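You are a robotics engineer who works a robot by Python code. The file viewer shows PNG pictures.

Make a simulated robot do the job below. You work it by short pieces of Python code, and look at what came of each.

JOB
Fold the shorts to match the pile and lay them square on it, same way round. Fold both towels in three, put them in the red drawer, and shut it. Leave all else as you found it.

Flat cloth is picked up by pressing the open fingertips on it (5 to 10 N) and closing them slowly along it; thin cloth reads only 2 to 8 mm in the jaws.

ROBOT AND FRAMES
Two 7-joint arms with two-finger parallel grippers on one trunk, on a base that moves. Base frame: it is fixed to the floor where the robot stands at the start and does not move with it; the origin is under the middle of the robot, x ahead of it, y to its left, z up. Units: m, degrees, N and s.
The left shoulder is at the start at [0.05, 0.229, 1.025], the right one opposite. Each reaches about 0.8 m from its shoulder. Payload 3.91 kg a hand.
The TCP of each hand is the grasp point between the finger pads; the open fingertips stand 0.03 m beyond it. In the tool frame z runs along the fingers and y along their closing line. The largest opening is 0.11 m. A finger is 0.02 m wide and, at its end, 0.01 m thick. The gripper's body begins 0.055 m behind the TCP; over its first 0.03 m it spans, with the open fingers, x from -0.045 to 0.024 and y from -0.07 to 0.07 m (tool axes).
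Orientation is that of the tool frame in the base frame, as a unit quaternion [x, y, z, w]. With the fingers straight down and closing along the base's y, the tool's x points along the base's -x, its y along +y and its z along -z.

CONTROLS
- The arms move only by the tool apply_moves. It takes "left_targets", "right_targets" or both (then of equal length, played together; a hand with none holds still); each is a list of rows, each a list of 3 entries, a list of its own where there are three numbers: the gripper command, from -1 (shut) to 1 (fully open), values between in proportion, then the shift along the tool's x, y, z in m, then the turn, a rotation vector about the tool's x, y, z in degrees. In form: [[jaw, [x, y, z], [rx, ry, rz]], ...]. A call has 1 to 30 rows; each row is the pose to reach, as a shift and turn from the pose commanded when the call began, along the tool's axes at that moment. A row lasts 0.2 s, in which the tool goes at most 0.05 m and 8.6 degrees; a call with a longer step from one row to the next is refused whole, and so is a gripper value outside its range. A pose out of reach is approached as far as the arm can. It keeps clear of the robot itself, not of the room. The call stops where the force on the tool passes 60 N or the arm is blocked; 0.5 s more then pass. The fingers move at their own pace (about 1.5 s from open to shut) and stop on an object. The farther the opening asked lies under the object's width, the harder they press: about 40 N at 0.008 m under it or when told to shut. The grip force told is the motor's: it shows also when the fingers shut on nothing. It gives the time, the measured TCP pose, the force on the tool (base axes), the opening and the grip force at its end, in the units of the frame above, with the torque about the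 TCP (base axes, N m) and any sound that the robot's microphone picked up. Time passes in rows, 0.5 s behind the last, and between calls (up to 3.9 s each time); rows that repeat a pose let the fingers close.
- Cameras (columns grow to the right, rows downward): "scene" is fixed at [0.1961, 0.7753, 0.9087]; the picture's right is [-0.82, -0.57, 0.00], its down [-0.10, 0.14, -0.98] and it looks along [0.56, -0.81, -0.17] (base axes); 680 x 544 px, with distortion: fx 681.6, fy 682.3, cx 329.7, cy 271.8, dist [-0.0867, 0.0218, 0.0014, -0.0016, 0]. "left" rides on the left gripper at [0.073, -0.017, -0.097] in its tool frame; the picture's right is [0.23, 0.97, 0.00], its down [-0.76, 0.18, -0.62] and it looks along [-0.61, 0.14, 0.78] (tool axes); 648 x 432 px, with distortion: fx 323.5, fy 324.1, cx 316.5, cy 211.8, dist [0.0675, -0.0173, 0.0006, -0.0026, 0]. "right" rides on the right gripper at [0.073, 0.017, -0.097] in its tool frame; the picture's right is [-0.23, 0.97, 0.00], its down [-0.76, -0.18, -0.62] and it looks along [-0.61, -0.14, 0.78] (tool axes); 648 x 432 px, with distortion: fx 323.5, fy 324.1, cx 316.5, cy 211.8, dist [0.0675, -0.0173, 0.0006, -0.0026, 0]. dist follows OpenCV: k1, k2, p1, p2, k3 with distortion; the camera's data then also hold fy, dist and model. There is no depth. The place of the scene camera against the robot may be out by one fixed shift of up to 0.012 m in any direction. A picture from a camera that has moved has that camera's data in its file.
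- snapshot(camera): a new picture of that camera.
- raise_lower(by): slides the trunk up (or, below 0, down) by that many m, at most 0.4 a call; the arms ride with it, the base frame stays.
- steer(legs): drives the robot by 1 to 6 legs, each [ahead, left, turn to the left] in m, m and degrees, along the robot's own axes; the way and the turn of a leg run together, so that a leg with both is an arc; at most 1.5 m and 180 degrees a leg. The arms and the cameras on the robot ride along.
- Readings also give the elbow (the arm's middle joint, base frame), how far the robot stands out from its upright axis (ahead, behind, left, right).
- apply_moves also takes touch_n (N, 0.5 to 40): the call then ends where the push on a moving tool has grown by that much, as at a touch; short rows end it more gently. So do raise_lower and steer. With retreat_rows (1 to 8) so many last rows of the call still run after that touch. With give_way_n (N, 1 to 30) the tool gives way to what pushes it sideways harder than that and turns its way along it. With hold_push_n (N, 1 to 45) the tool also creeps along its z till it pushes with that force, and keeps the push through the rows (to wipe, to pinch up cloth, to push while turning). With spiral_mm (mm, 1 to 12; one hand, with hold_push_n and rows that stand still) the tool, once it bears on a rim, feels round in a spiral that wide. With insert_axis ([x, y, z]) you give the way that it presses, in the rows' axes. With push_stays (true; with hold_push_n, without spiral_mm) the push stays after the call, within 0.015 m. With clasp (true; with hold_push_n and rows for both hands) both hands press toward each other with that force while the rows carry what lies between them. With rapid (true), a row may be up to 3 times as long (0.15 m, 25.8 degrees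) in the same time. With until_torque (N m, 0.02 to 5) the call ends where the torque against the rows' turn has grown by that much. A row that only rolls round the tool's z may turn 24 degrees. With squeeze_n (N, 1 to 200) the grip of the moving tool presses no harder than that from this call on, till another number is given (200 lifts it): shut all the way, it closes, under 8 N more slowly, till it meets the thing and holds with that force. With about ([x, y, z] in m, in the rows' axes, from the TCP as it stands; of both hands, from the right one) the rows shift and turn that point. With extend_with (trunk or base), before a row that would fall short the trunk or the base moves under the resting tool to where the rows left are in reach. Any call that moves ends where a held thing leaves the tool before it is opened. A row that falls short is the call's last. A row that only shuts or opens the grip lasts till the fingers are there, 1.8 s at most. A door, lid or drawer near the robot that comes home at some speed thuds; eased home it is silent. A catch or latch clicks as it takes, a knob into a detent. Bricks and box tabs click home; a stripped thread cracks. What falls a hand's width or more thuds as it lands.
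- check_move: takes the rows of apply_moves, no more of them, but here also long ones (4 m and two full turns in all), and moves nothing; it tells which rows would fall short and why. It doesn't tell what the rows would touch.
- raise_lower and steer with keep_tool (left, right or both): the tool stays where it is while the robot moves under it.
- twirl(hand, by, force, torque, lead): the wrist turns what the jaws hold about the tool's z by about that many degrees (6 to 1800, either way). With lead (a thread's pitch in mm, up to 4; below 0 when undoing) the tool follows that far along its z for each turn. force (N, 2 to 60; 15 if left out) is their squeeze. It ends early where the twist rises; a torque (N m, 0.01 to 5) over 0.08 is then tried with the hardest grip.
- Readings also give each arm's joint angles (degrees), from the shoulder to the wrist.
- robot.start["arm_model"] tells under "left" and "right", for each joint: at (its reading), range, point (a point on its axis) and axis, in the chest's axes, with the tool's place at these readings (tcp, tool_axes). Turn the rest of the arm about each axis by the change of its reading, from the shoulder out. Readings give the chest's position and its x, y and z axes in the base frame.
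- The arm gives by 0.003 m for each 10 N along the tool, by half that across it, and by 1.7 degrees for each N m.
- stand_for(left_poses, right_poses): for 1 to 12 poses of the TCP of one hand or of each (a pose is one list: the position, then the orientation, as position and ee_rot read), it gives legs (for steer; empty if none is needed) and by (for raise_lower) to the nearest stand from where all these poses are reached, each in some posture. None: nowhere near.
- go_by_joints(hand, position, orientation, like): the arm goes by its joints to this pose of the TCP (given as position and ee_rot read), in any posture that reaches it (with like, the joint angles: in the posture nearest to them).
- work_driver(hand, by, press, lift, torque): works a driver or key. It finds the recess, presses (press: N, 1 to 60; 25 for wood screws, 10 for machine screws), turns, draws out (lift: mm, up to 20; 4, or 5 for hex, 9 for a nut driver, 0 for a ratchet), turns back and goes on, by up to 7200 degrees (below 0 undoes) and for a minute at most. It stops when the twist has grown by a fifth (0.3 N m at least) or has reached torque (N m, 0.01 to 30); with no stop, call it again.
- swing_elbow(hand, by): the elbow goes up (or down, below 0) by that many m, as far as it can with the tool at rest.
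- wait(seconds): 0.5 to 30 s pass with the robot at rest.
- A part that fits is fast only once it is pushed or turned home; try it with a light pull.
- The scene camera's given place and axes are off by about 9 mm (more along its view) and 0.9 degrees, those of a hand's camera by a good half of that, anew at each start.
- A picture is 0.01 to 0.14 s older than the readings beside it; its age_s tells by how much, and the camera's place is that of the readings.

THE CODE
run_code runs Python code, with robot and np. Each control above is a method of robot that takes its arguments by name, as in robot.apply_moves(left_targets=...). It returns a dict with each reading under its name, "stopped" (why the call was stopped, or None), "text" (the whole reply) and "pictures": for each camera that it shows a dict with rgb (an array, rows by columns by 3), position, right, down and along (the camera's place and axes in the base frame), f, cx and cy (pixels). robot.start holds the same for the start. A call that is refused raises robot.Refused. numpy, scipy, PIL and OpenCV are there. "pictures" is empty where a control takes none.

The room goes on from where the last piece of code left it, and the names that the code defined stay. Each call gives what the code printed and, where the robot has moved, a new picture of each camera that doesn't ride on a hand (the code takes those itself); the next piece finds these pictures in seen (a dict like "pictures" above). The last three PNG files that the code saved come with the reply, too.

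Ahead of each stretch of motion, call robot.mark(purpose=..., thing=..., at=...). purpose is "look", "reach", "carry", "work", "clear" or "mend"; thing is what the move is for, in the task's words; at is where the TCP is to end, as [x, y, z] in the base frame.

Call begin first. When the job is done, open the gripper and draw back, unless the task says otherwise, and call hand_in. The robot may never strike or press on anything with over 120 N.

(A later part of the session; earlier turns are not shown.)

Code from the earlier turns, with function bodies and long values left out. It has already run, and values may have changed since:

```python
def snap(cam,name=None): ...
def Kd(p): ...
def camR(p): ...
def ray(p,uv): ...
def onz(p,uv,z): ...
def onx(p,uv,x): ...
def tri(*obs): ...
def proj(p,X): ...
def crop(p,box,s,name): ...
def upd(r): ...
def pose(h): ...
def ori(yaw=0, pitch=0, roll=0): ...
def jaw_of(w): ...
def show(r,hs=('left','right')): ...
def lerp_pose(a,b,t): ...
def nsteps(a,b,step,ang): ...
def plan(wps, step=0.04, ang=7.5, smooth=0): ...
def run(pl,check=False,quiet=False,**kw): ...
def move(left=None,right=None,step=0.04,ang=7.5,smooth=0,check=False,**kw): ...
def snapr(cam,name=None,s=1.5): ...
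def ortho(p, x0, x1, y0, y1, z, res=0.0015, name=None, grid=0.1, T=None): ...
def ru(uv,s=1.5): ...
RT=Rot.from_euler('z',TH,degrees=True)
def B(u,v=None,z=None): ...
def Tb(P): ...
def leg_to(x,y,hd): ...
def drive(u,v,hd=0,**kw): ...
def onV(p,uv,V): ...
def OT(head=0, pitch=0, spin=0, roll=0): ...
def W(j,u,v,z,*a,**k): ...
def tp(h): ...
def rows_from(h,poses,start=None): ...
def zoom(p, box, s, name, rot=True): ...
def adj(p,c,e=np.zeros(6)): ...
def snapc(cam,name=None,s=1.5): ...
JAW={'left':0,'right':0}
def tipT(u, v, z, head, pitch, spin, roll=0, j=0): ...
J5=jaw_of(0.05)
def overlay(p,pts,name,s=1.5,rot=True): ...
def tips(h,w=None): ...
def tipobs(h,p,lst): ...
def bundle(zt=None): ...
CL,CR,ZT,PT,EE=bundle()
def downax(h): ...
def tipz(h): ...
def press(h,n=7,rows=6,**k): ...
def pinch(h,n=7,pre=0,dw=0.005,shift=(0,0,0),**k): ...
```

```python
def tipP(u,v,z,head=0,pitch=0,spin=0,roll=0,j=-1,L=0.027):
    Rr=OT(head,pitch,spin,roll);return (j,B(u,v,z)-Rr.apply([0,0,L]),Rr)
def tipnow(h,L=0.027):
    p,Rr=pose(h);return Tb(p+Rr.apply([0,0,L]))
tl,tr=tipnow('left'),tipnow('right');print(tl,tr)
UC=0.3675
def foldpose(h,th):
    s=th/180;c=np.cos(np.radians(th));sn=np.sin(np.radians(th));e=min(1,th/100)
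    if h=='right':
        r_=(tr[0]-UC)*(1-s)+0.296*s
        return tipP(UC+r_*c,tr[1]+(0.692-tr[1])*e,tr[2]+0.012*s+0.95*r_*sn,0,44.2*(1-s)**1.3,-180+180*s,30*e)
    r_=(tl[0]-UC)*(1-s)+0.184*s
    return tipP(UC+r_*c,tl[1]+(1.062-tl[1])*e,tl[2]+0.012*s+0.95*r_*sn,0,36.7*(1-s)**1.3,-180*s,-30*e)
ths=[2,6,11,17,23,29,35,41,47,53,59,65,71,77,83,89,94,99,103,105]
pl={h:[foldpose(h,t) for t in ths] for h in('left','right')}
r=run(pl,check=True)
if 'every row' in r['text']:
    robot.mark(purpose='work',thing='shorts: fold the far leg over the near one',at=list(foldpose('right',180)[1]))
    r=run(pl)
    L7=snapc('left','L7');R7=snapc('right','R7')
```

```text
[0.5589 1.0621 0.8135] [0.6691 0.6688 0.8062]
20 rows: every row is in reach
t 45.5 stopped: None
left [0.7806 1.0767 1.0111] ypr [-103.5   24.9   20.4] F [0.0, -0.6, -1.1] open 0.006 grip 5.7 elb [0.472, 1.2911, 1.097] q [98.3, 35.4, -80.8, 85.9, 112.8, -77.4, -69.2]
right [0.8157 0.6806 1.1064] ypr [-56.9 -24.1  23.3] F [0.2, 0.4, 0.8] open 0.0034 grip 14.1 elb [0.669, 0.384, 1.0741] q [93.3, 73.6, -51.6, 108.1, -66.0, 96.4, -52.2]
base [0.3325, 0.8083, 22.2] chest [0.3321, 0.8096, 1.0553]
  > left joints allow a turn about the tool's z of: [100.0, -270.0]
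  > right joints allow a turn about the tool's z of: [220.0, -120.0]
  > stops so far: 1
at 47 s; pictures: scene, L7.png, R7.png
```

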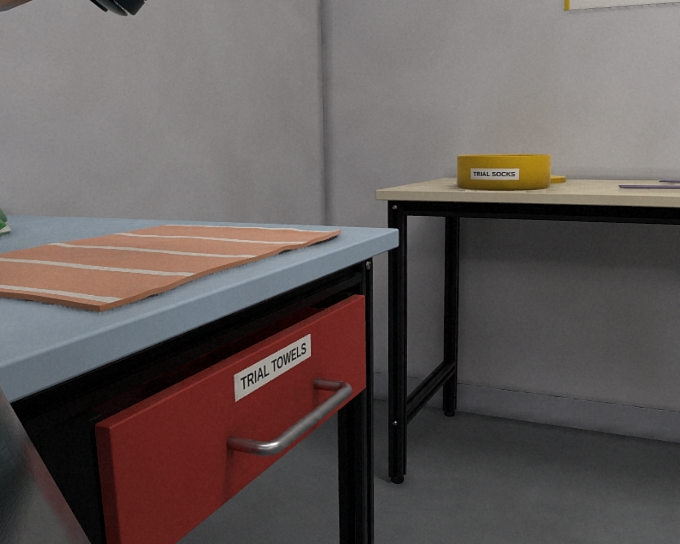

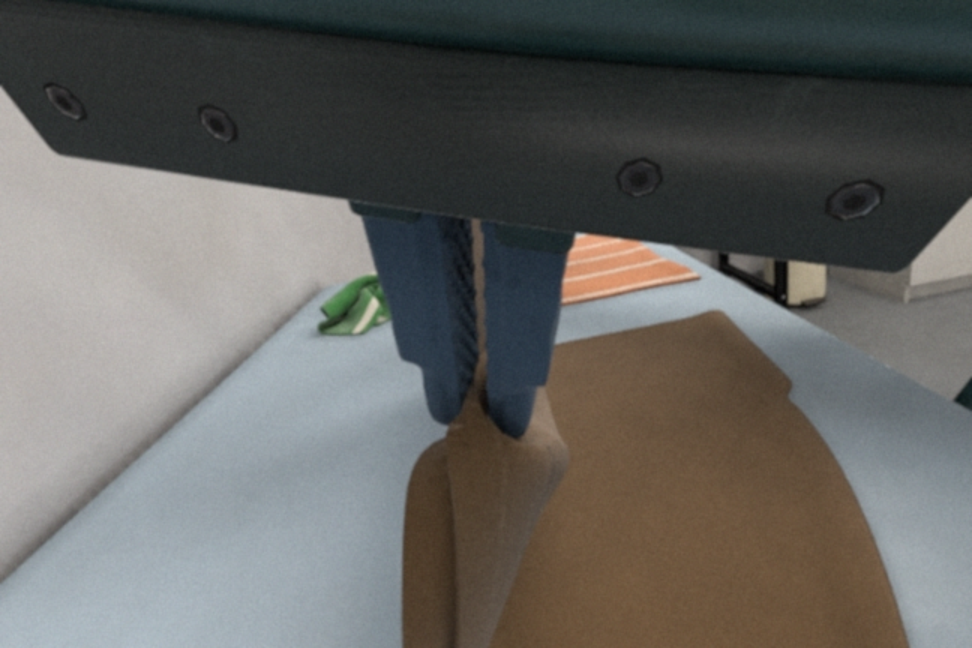

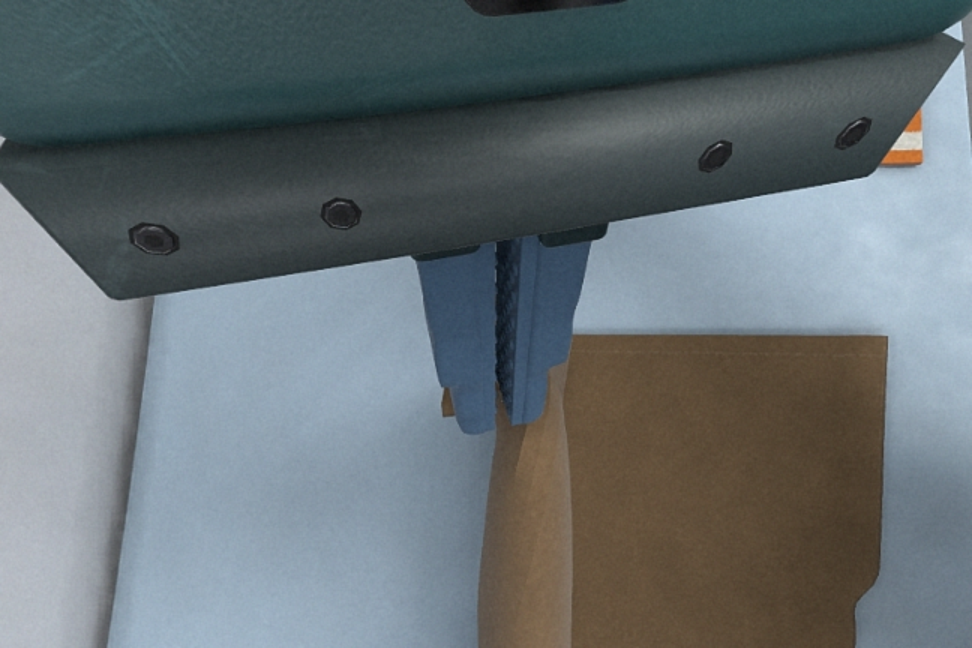

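```python
ortho(R7,-0.05,0.5,0.5,1.0,ZT+0.002,0.0007,'oR',0.05,T=B)
r=drive(-0.32,0.90,0,keep_tool='both')
print(tipnow('left'),tipnow('right'))
ths=[107,111,116,122,128,134,140,146,152,157,162,166,169,171]
pl={h:[foldpose(h,t) for t in ths] for h in('left','right')}
r=run(pl,check=True)
if 'every row' in r['text']:
    r=run(pl)
    L8=snapc('left','L8');R8=snapc('right','R8')
```

```text
t 51.4 stopped: None
left [0.7819 1.0774 1.0109] ypr [-103.2   24.7   20.3] F [-0.2, -0.8, -0.9] open 0.006 grip 5.5 elb [0.447, 1.2119, 1.0999] q [98.6, 28.8, -82.0, 51.1, 111.5, -82.7, -84.0]
right [0.8159 0.6817 1.1069] ypr [-57.  -23.8  23. ] F [0.2, 0.2, 0.6] open 0.0034 grip 13.7 elb [0.555, 0.4808, 1.112] q [100.0, 32.1, -61.0, 52.4, -81.0, 98.5, -81.8]
base [0.1783, 0.8034, 9.4] chest [0.1818, 0.8037, 1.0553]
  > stops so far: 1
base in table frame [-0.3231  0.9025  0.    ]
[0.3215 1.062  0.9879] [0.2921 0.6927 1.0842]
14 rows: every row is in reach
t 55.0 stopped: None
left [0.6515 1.0559 0.8762] ypr [-163.1    3.9   29.7] F [-0.6, -0.2, -0.6] open 0.006 grip 4.8 elb [0.3701, 1.2921, 1.0281] q [81.7, 49.4, -80.8, 91.4, 107.4, -73.1, -132.7]
right [0.6068 0.6468 0.8847] ypr [ 1.3 -3.6 29.9] F [-0.1, 0.2, 1.2] open 0.0034 grip 13.1 elb [0.4282, 0.3251, 1.0019] q [60.1, 68.7, -56.2, 117.0, -76.1, 77.8, -127.1]
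base [0.1782, 0.8034, 9.4] chest [0.1816, 0.8036, 1.0557]
  > left joints allow a turn about the tool's z of: [40.0, -330.0]
  > right joints allow a turn about the tool's z of: [300.0, -40.0]
  > stops so far: 1
at 55 s; pictures: scene, oR.png, L8.png, R8.png
```

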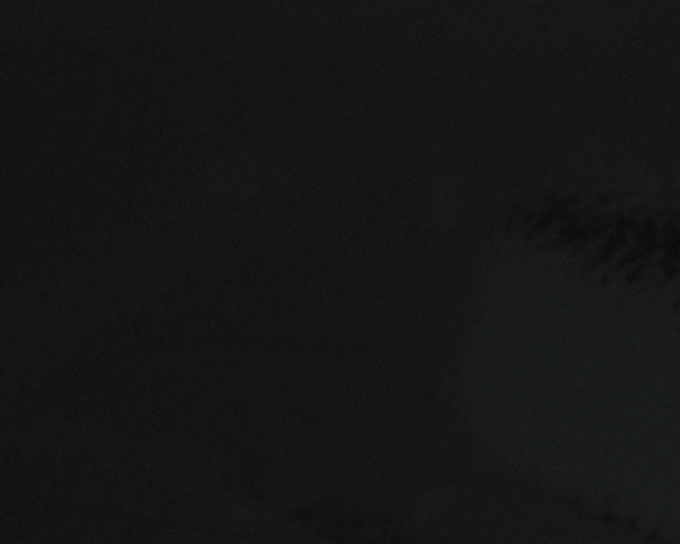

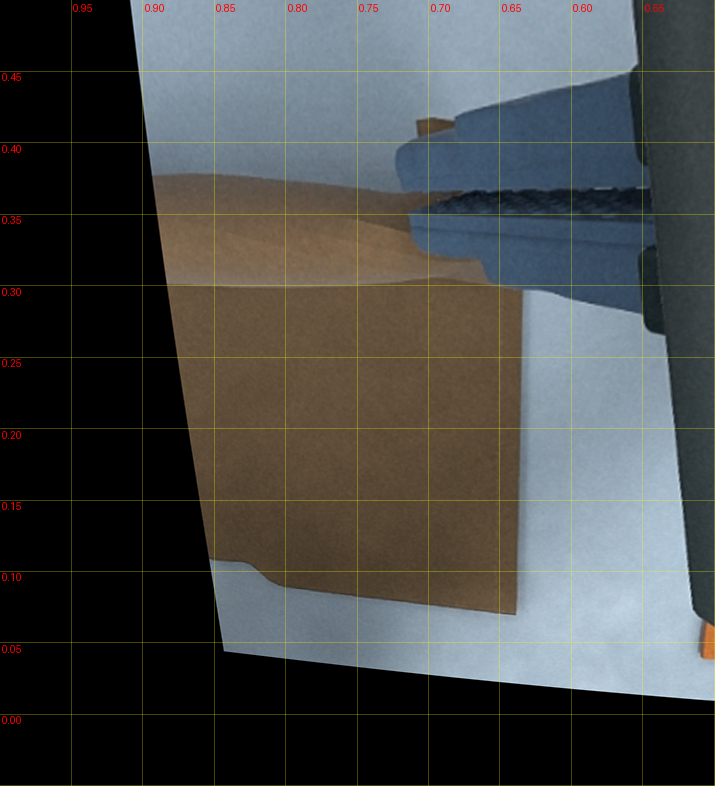

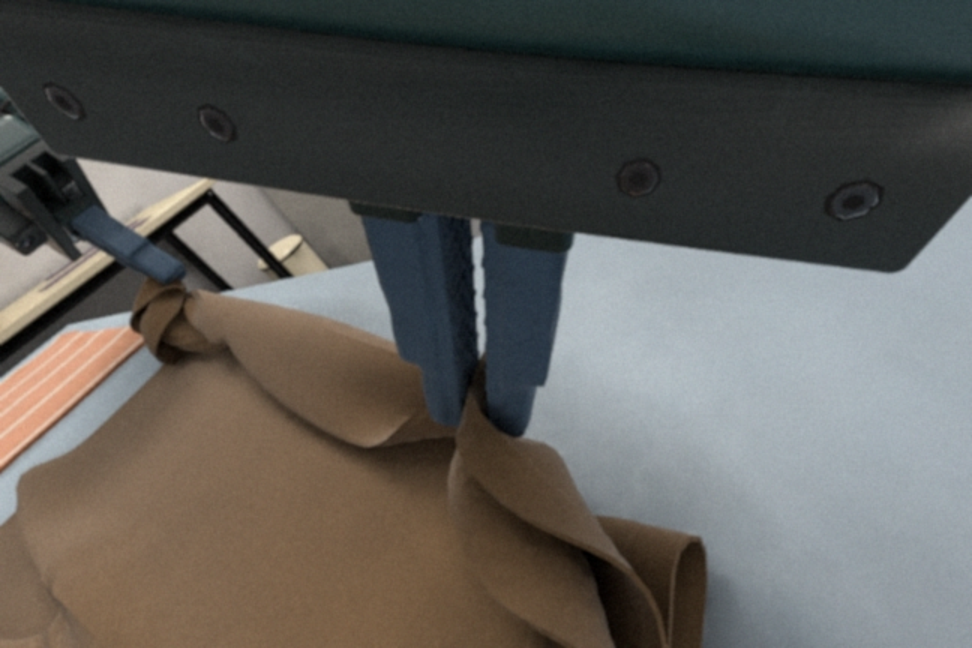

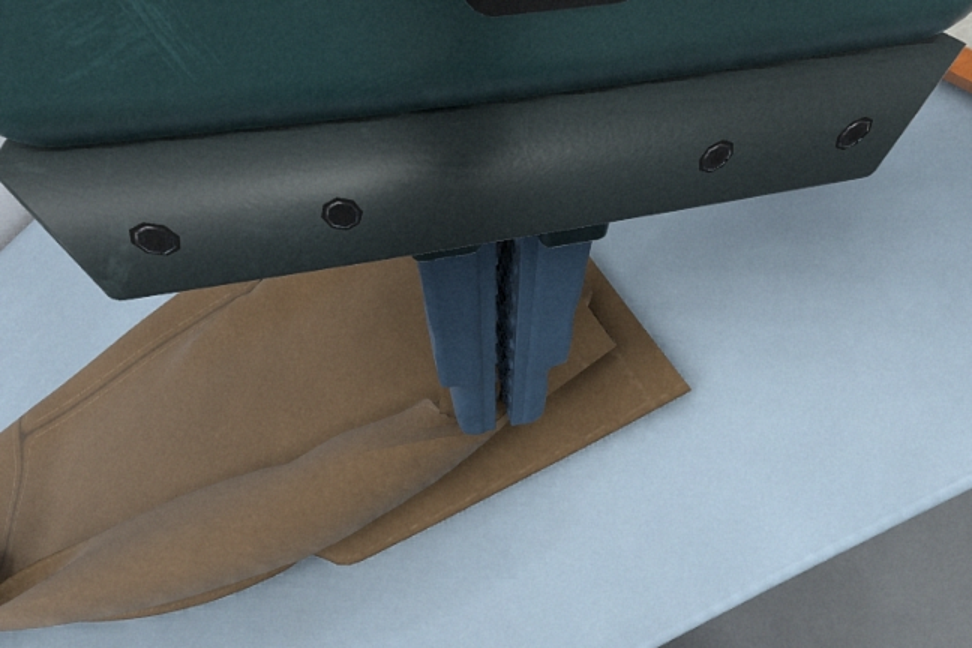

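```python
print(tipnow('left'),tipnow('right'))
ortho(R8,-0.02,0.45,0.55,1.2,ZT+0.008,0.0006,'oR',0.05,T=B);ortho(L8,-0.02,0.45,0.55,1.2,ZT+0.008,0.0006,'oL',0.05,T=B)
zoom(L8,(0,240,720,648),2,'c1')
```

```text
[0.1849 1.0617 0.8528] [0.0749 0.6922 0.8614]
at 55 s; pictures: oR.png, oL.png, c1.png
```

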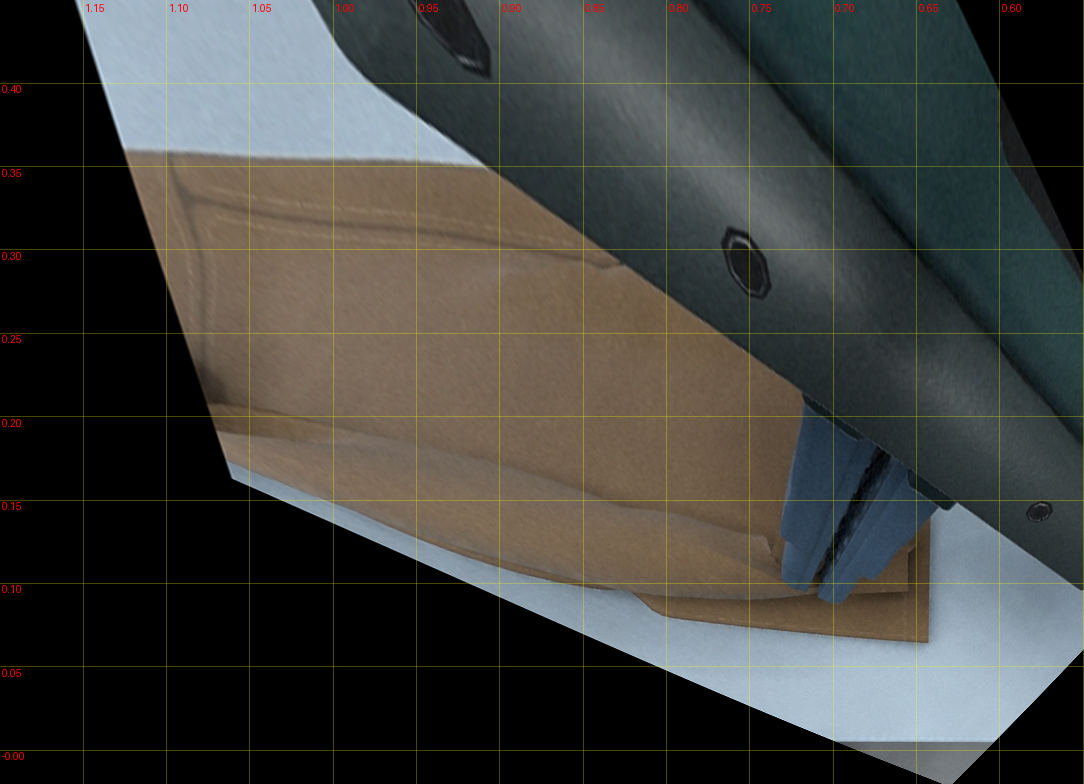

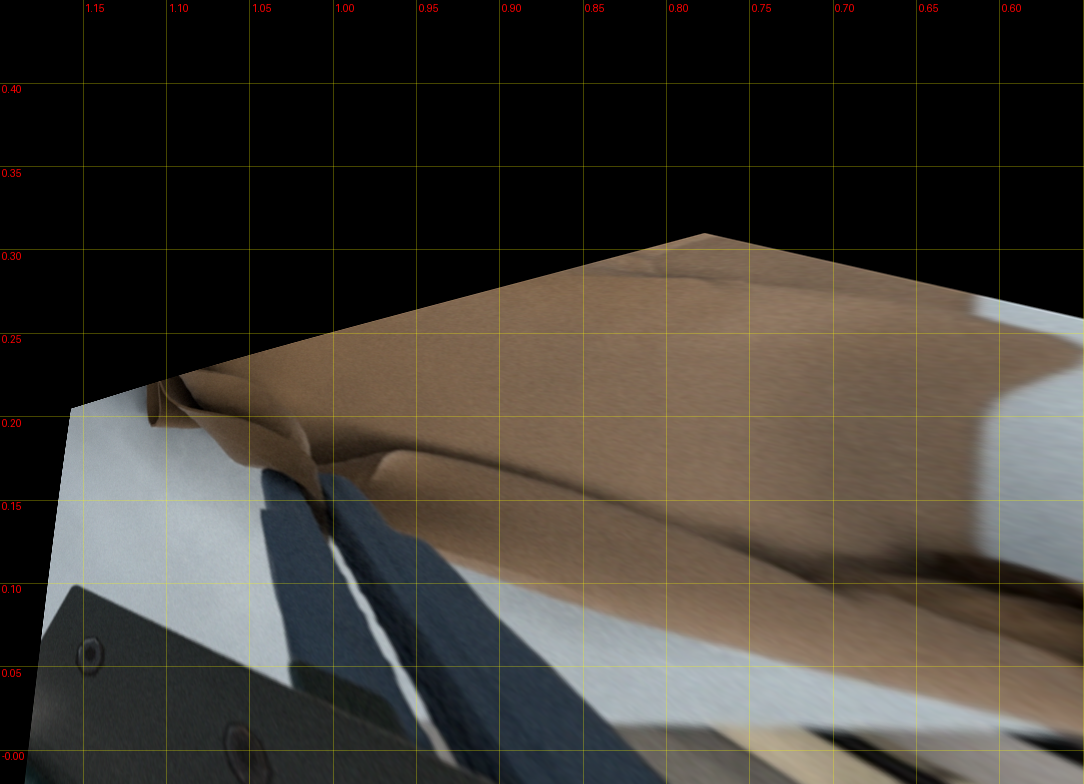

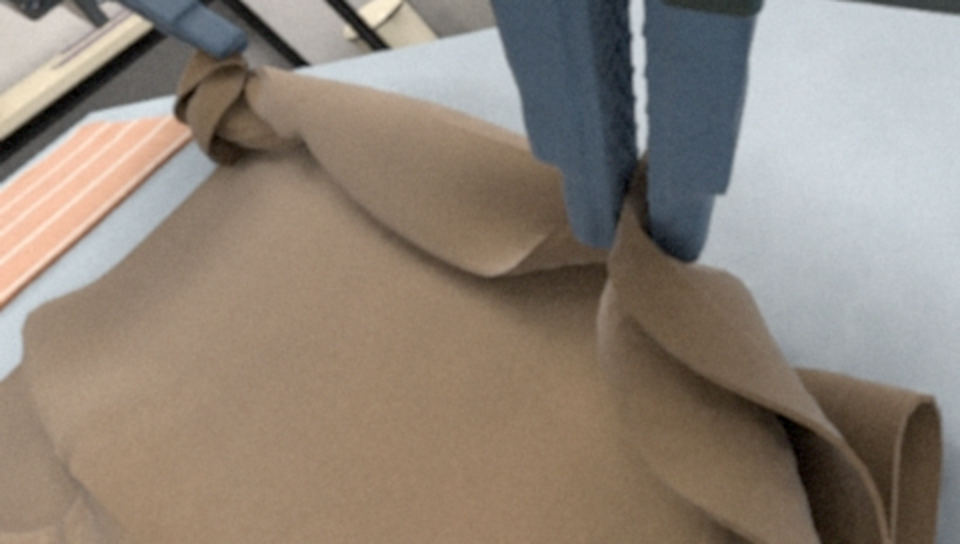

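```python
robot.mark(purpose='mend',thing='shorts: bring the fold back to the centre seam',at=list(B(0.385,0.68,1.10)))
wl=[tipP(0.28,1.062,0.93,0,5,-135,-30),tipP(0.365,1.066,0.99,0,10,-95,-30),tipP(0.39,1.066,0.965,0,10,-90,-30)]
wr=[tipP(0.22,0.688,0.99,0,5,-45,30),tipP(0.36,0.682,1.105,0,10,-85,30),tipP(0.39,0.682,1.075,0,10,-90,30)]
r=move(left=wl,right=wr,step=0.03,smooth=1,check=True)
```

```text
15 rows: left hand would fall short: row 14, 15 (row 14: the arm is stretched; short by 0.016 m and 4.0 degrees; no clear posture reaches the last pose from here; it does with the base 0.1 m ahead and 0.0 to the left; it does with the tool turned by [22.0, -15.0, 14.0] degrees about the base axes; with extend_with the robot looks for a place from which the rows are in reach)
right hand would fall short: row 12, 13, 14, 15 (row 12: the arm is stretched; short by 0.015 m and 3.0 degrees; no clear posture reaches the last pose from here; it does with the base 0.1 m ahead and 0.0 to the left and the trunk moved by 0.15; with extend_with the robot looks for a place from which the rows are in reach)
at 55 s; pictures: scene
```

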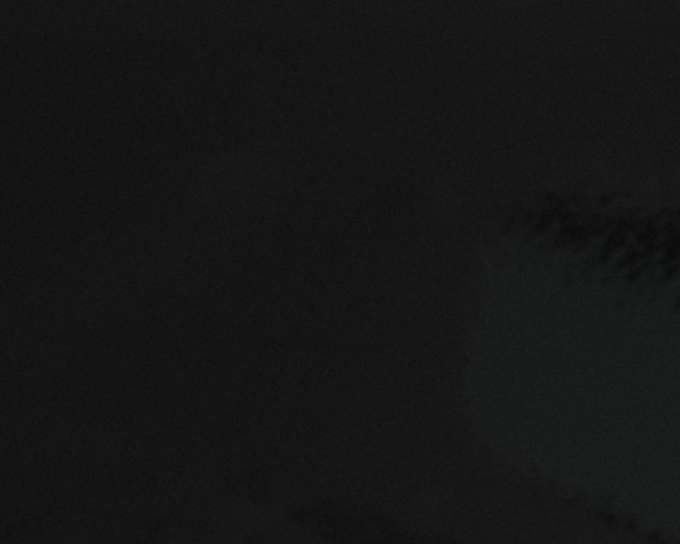

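```python
wl=[tipP(0.28,1.062,0.93,0,15,-135,-30),tipP(0.365,1.066,0.99,0,30,-95,-25),tipP(0.39,1.066,0.965,0,33,-90,-25)]
wr=[tipP(0.22,0.688,0.99,0,15,-45,30),tipP(0.36,0.682,1.105,0,35,-85,25),tipP(0.39,0.682,1.075,0,38,-90,25)]
r=move(left=wl,right=wr,step=0.03,smooth=1,check=True)
if 'every row' in r['text']:
    r=move(left=wl,right=wr,step=0.03,smooth=1)
    L9=snapc('left','L9');R9=snapc('right','R9')
```

```text
15 rows: every row is in reach
t 58.7 stopped: None
left [0.8403 1.0891 0.9858] ypr [-95.2  21.   35.8] F [0.1, -1.8, -0.5] open 0.006 grip 5.5 elb [0.4459, 1.2191, 1.0761] q [93.6, 30.1, -81.2, 55.8, 97.9, -61.2, -73.9]
right [0.9044 0.6884 1.0937] ypr [-64.2 -19.4  40.6] F [0.0, 0.8, 0.6] open 0.0034 grip 13.1 elb [0.5629, 0.4959, 1.0952] q [96.0, 29.0, -59.5, 48.1, -94.0, 76.4, -81.7]
base [0.1782, 0.8034, 9.4] chest [0.1816, 0.8035, 1.0558]
  > left joints allow a turn about the tool's z of: [90.0, -250.0]
  > right joints allow a turn about the tool's z of: [250.0, -90.0]
  > stops so far: 1
at 60 s; pictures: scene, L9.png, R9.png
```

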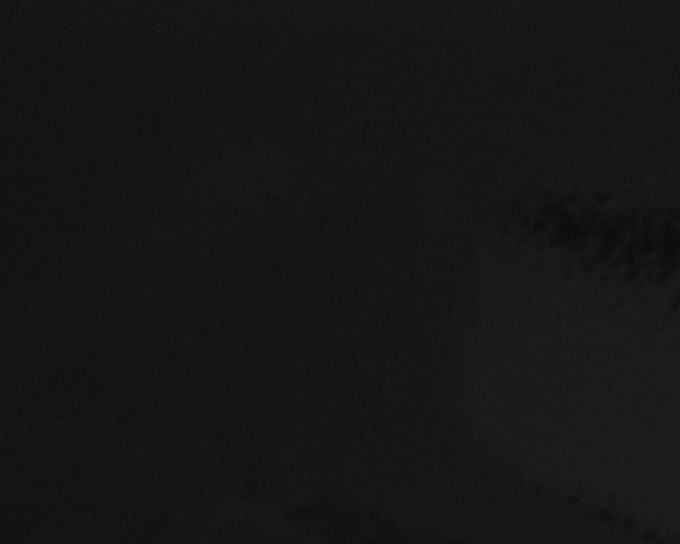

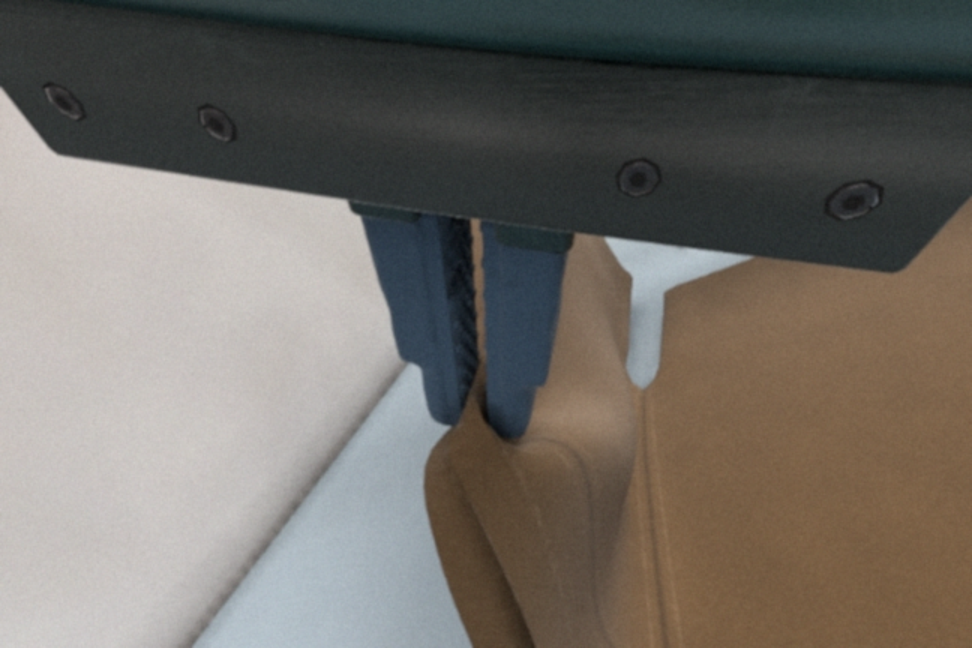

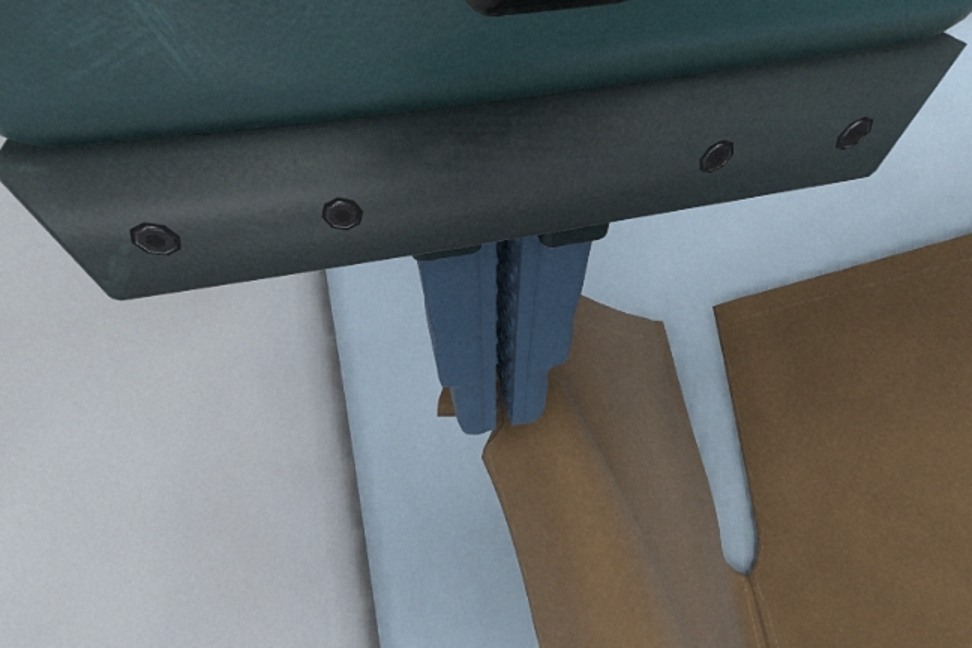

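```python
def T(p,uv,z): return Tb(onz(p,ru(uv),z))
z=ZT+0.003
print('R crotch',T(R9,(745,574),z),'nih',T(R9,(713,305),z),'fih',T(R9,(662,321),z),'seam',T(R9,(763,645),z))
print('L crotch',T(L9,(643,388),z),'nih',T(L9,(665,292),z),'fih',T(L9,(631,277),z),'seam',T(L9,(665,645),z))
print('tri fih',Tb(tri((R9,ru((662,321))),(L9,ru((631,277))))[0]),'crotch',Tb(tri((R9,ru((745,574))),(L9,ru((643,388))))[0]))
print(tipnow('left'),tipnow('right'))
```

```text
R crotch [0.3876 0.8192 0.8013] nih [0.351  0.6325 0.8013] fih [0.3892 0.633  0.8013] seam [0.3908 0.8629 0.8013]
L crotch [0.3899 0.8109 0.8013] nih [0.3522 0.6215 0.8013] fih [0.3885 0.5244 0.8013] seam [0.395  1.0258 0.8013]
tri fih [0.3801 0.639  0.8398] crotch [0.3878 0.8181 0.8054]
[0.3897 1.0659 0.9654] [0.3898 0.6832 1.0744]
at 60 s; pictures: none, as the robot has not moved
```

```python
robot.mark(purpose='work',thing='shorts: fold the far leg over the near one',at=list(B(0.125,0.68,0.85)))
wl=[tipP(0.24,1.068,0.828,0,20,-150,-28)]
wr=[tipP(0.128,0.684,0.828,0,20,-30,28)]
r=move(left=wl,right=wr,step=0.022,check=True)
if 'every row' in r['text']:
    r=move(left=wl,right=wr,step=0.022)
    L10=snapc('left','L10');R10=snapc('right','R10')
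    ortho(R10,-0.02,0.45,0.55,1.2,ZT+0.008,0.0006,'oR',0.05,T=B)
```

```text
17 rows: every row is in reach
t 64.5 stopped: None
left [0.6971 1.0698 0.8503] ypr [-144.    -4.4   33.7] F [0.2, -0.3, -0.6] open 0.006 grip 5.2 elb [0.3641, 1.2959, 1.0238] q [81.0, 50.8, -86.1, 93.5, 93.7, -54.5, -115.2]
right [0.6524 0.6481 0.8509] ypr [-17.3   4.4  33.7] F [0.5, 0.2, 0.9] open 0.0034 grip 13.6 elb [0.418, 0.3191, 1.001] q [58.1, 70.8, -62.6, 118.4, -92.5, 58.9, -111.9]
base [0.1782, 0.8034, 9.4] chest [0.1817, 0.8034, 1.0559]
  > left joints allow a turn about the tool's z of: [50.0, -290.0]
  > right joints allow a turn about the tool's z of: [280.0, -60.0]
  > stops so far: 1
at 65 s; pictures: scene, L10.png, R10.png, oR.png
```

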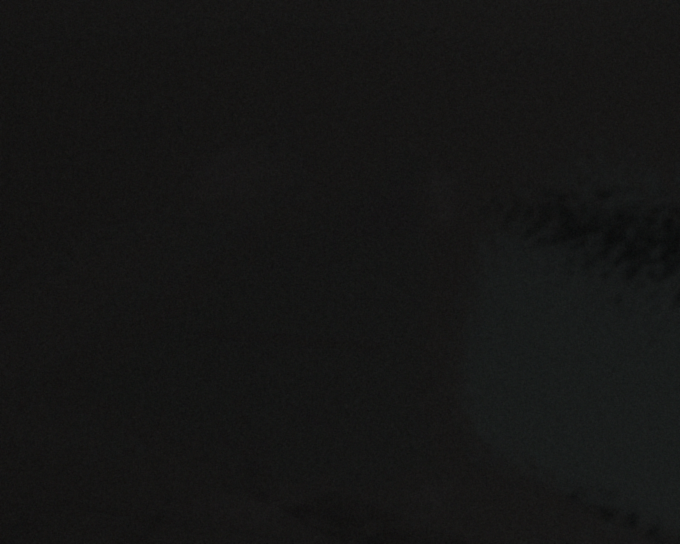

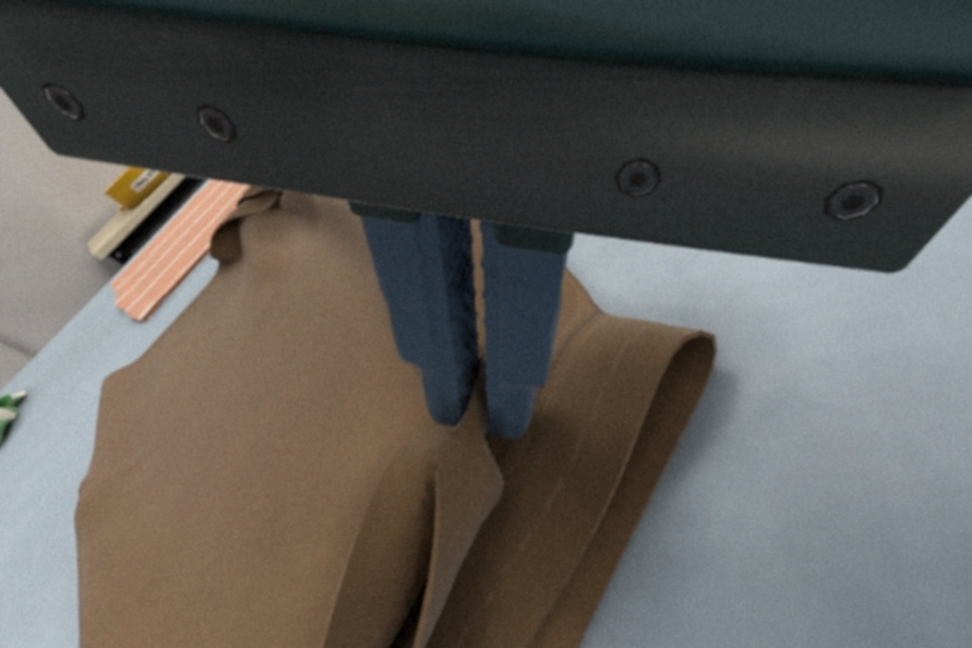

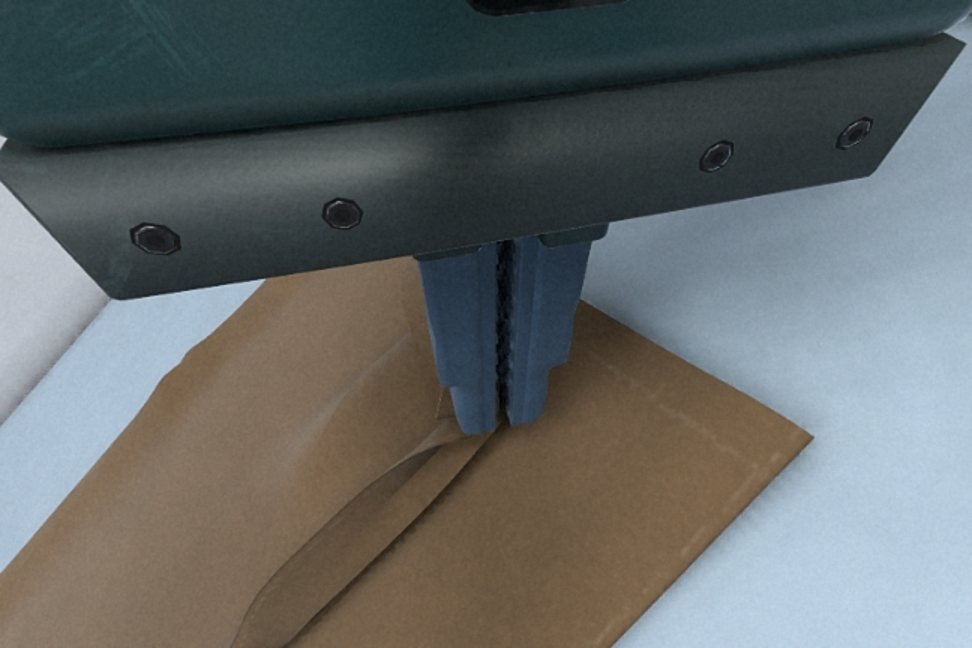

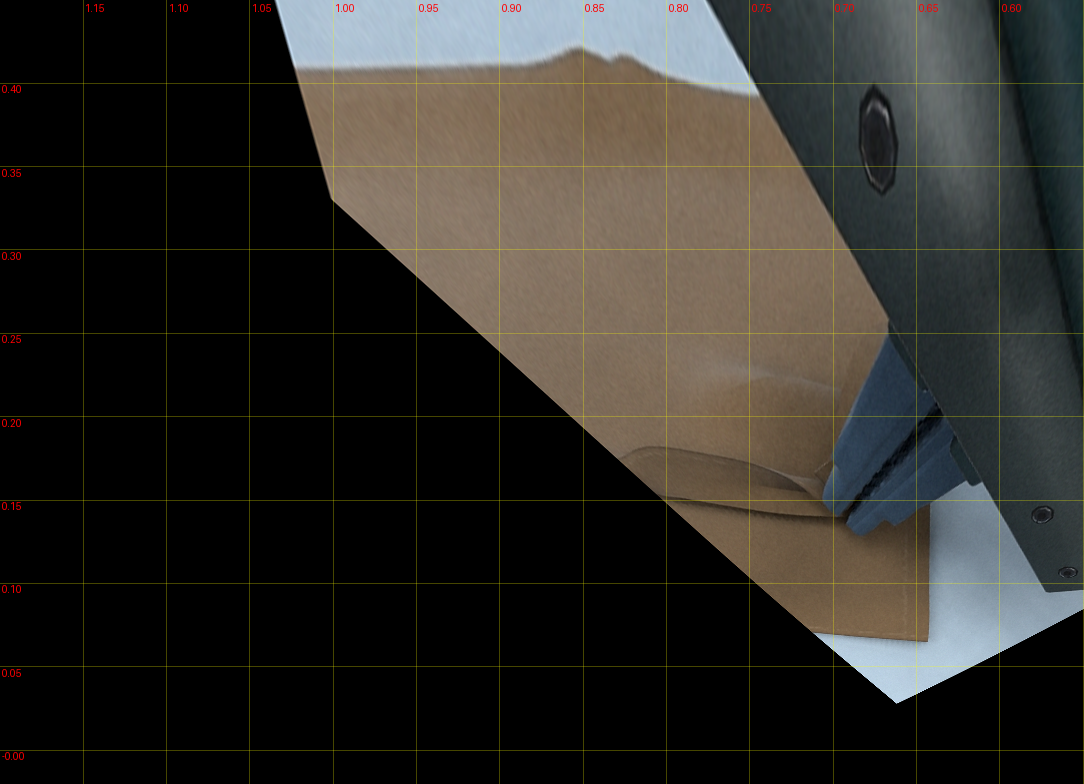

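```python
print('near waist corner',T(L10,(712,337),ZT+0.01))
r=move(left=[tipP(0.22,1.072,0.826,0,15,-175,-28)],right=[tipP(0.105,0.682,0.824,0,15,-5,28)],step=0.008)
robot.mark(purpose='clear',thing='shorts',at=list(B(0.08,0.66,0.98)))
J4=jaw_of(0.04)
r=move(left=[tipP(0.22,1.072,0.828,0,15,-175,-28,j=J4)],right=[tipP(0.105,0.682,0.826,0,15,-5,28,j=J4)])
L11=snapc('left','L11');R11=snapc('right','R11')
```

```text
near waist corner [0.196  1.1107 0.8083]
t 66.6 stopped: None
left [0.6787 1.0694 0.8489] ypr [-166.2  -12.4   28.9] F [0.2, -0.1, -0.7] open 0.006 grip 4.8 elb [0.3599, 1.2978, 1.0221] q [80.2, 51.5, -84.4, 94.2, 96.5, -59.6, -139.8]
right [0.6325 0.6417 0.8471] ypr [ 4.5 12.6 29.1] F [0.4, 0.0, 1.1] open 0.0034 grip 13.7 elb [0.412, 0.315, 1.004] q [57.5, 72.3, -62.2, 119.6, -88.7, 62.0, -136.4]
base [0.1782, 0.8034, 9.4] chest [0.1817, 0.8033, 1.0559]
  > left joints allow a turn about the tool's z of: [30.0, -310.0]
  > right joints allow a turn about the tool's z of: [300.0, -30.0]
  > stops so far: 1
t 67.6 stopped: None
left [0.6785 1.0704 0.8515] ypr [-166.5  -12.9   29.1] F [-0.1, 0.3, -0.6] open 0.0398 grip 0.0 elb [0.3588, 1.2989, 1.0229] q [80.2, 51.8, -84.1, 94.3, 96.8, -59.6, -140.5]
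right [0.6326 0.6415 0.8492] ypr [ 4.8 12.5 29.2] F [0.6, -0.8, 0.9] open 0.0403 grip 0.0 elb [0.412, 0.315, 1.004] q [57.7, 72.2, -62.0, 119.4, -88.1, 62.5, -136.9]
base [0.1782, 0.8034, 9.4] chest [0.1816, 0.8033, 1.0559]
  > left joints allow a turn about the tool's z of: [30.0, -310.0]
  > right joints allow a turn about the tool's z of: [300.0, -30.0]
  > stops so far: 1
at 68 s; pictures: scene, L11.png, R11.png
```

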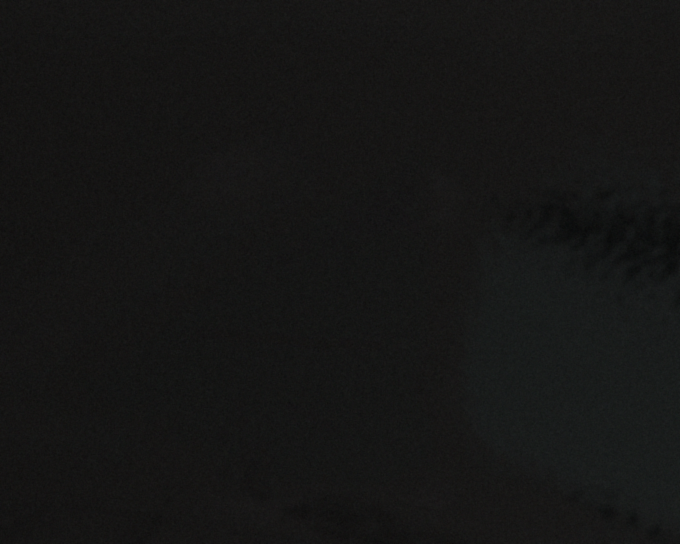

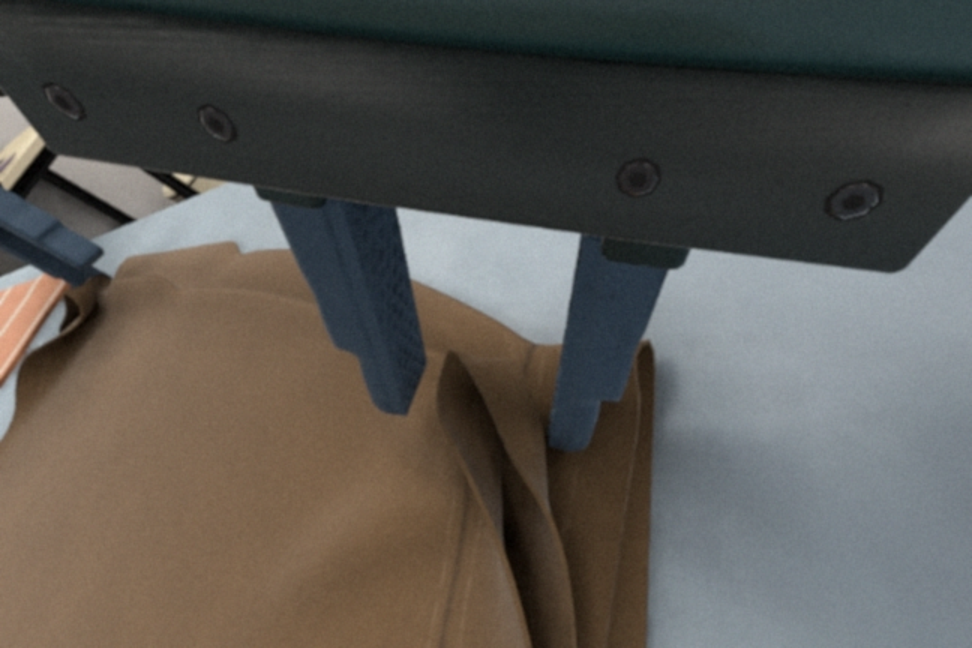

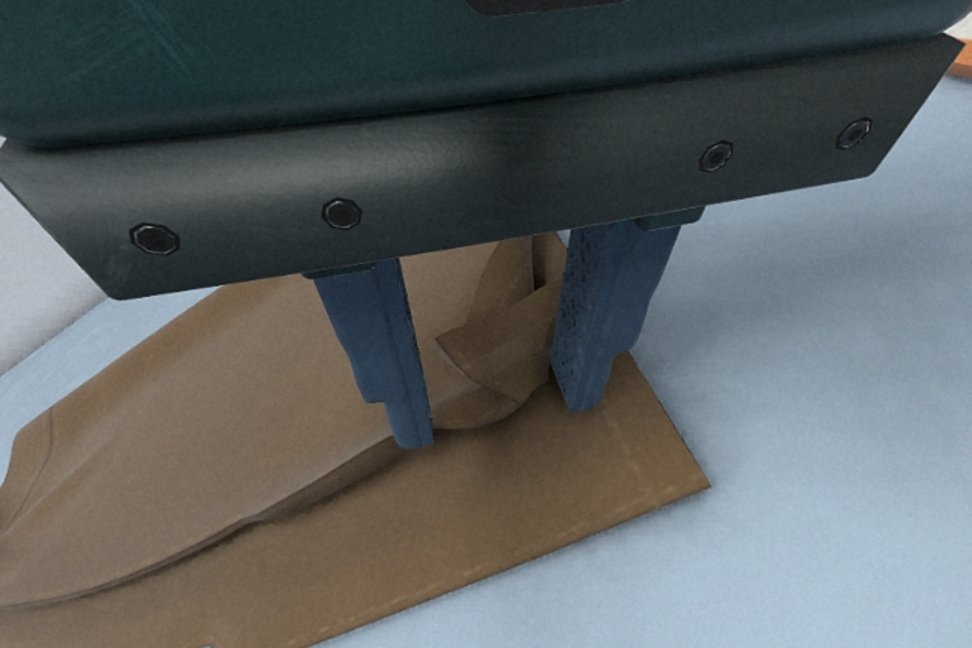

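```python
wl=[tipP(0.21,1.115,0.84,0,15,-175,-28,j=J4),tipP(0.22,1.15,0.90,0,15,-178,-20,j=J4),tipP(0.33,1.12,1.03,0,20,-180,-15,j=J5)]
wr=[tipP(0.095,0.635,0.838,0,15,-5,28,j=J4),tipP(0.09,0.61,0.90,0,10,-5,20,j=J4),tipP(0.08,0.74,1.06,0,-5,0,10,j=J5)]
r=move(left=wl,right=wr,step=[0.02,0.03,0.04],smooth=1)
L12=snapc('left','L12');R12=snapc('right','R12')
ortho(R12,-0.02,0.5,0.55,1.2,ZT+0.008,0.0006,'oR',0.05,T=B);
```

```text
t 70.8 stopped: None
left [0.7776 1.1284 1.0535] ypr [-170.5  -19.7   14.9] F [-0.1, 0.2, -0.6] open 0.0499 grip 0.1 elb [0.4321, 1.225, 1.122] q [103.6, 31.8, -80.4, 56.1, 95.6, -86.3, -156.3]
right [0.6047 0.7053 1.0861] ypr [ 9.6 -4.9  9.9] F [0.0, 0.0, 0.3] open 0.0502 grip 0.1 elb [0.524, 0.4291, 1.1351] q [108.3, 42.6, -73.4, 98.3, -61.1, 109.3, -114.0]
base [0.1782, 0.8034, 9.4] chest [0.1815, 0.8035, 1.0543]
  > left joints allow a turn about the tool's z of: [10.0, -330.0]
  > right joints allow a turn about the tool's z of: [320.0, -60.0]
  > stops so far: 1
at 71 s; pictures: scene, L12.png, R12.png, oR.png
```

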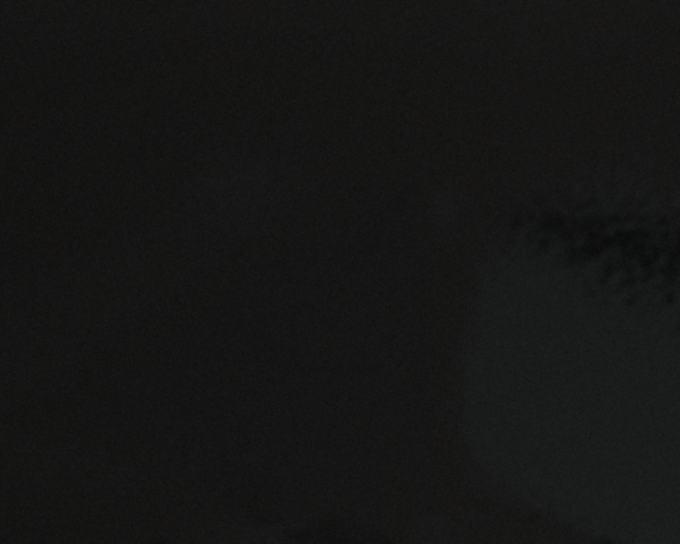

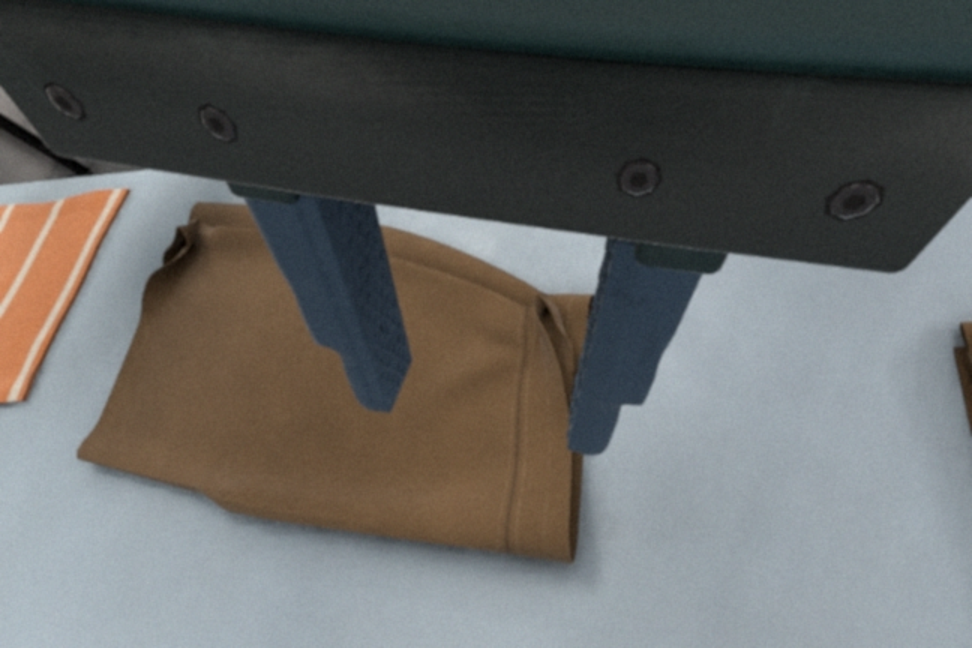

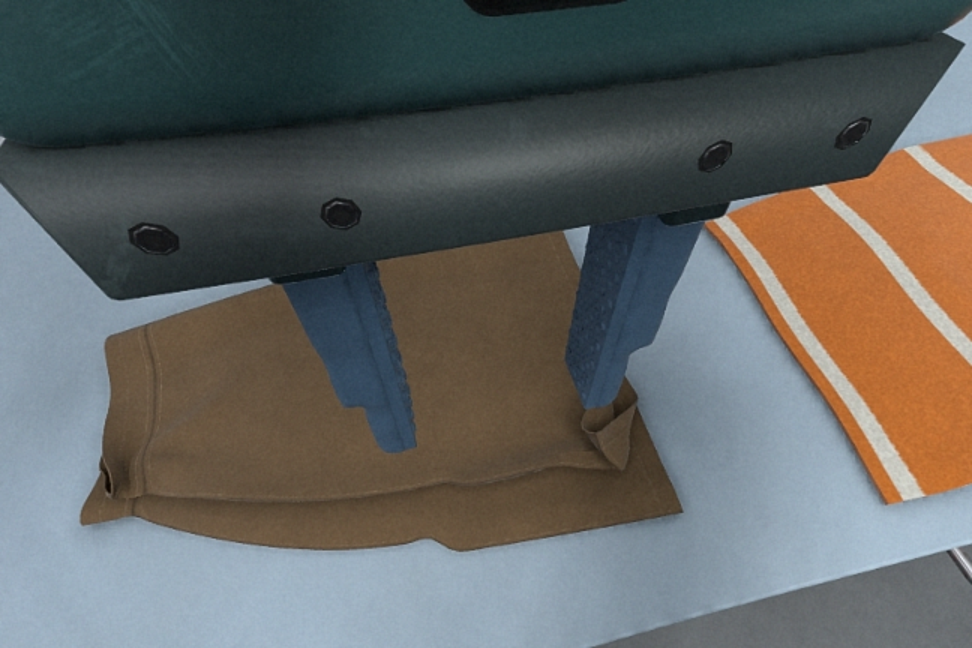

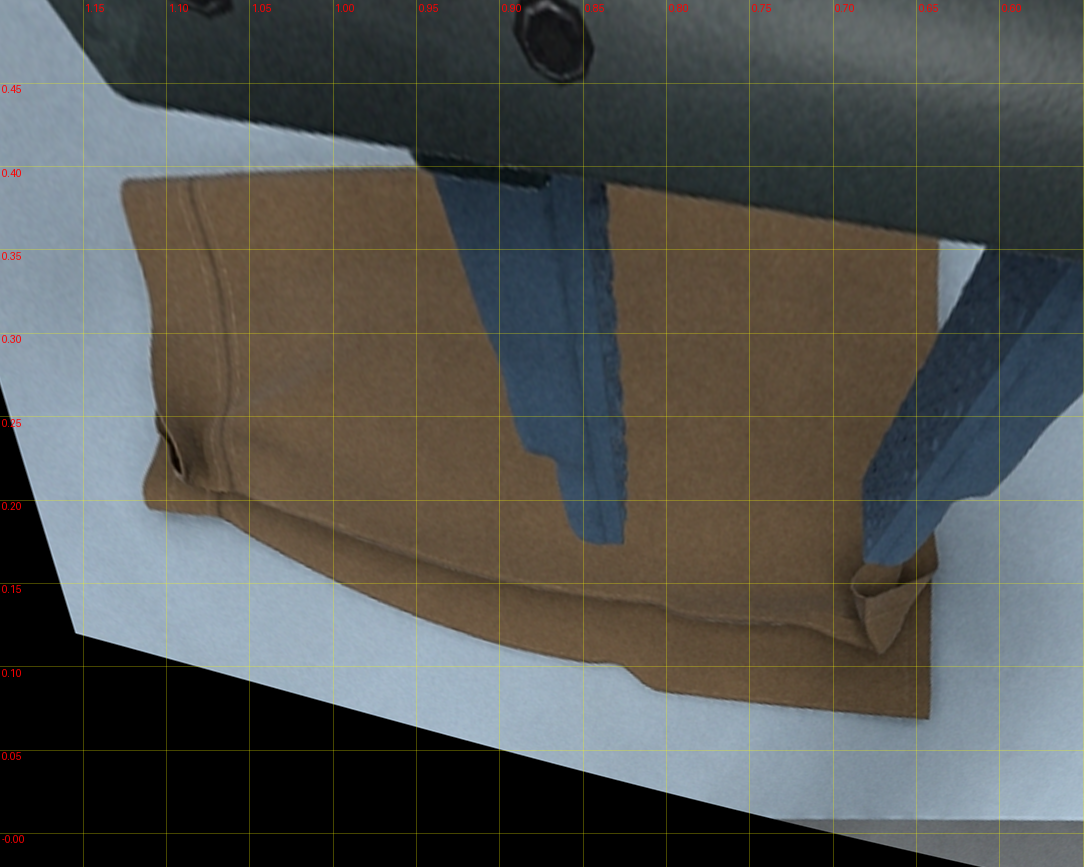

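```python
zoom(R12,(480,360,720,570),6,'c1');zoom(R12,(60,390,360,570),5,'c2');ortho(L12,-0.02,0.5,0.55,1.2,ZT+0.008,0.0006,'oL',0.05,T=B);
print('hem corner tip',Tb(tri((R12,ru((581,425))),(L12,ru((177,226))))[0]))
print('waist corner top',Tb(tri((R12,ru((107,470))),(L12,ru((543,297))))[0]))
print('spine waist',Tb(tri((R12,ru((107,338))),(L12,ru((574,558))))[0]))
```

```text
hem corner tip [0.1338 0.6954 0.8563]
waist corner top [0.2164 1.075  0.8371]
spine waist [0.3804 1.112  0.819 ]
at 71 s; pictures: c1.png, c2.png, oL.png
```

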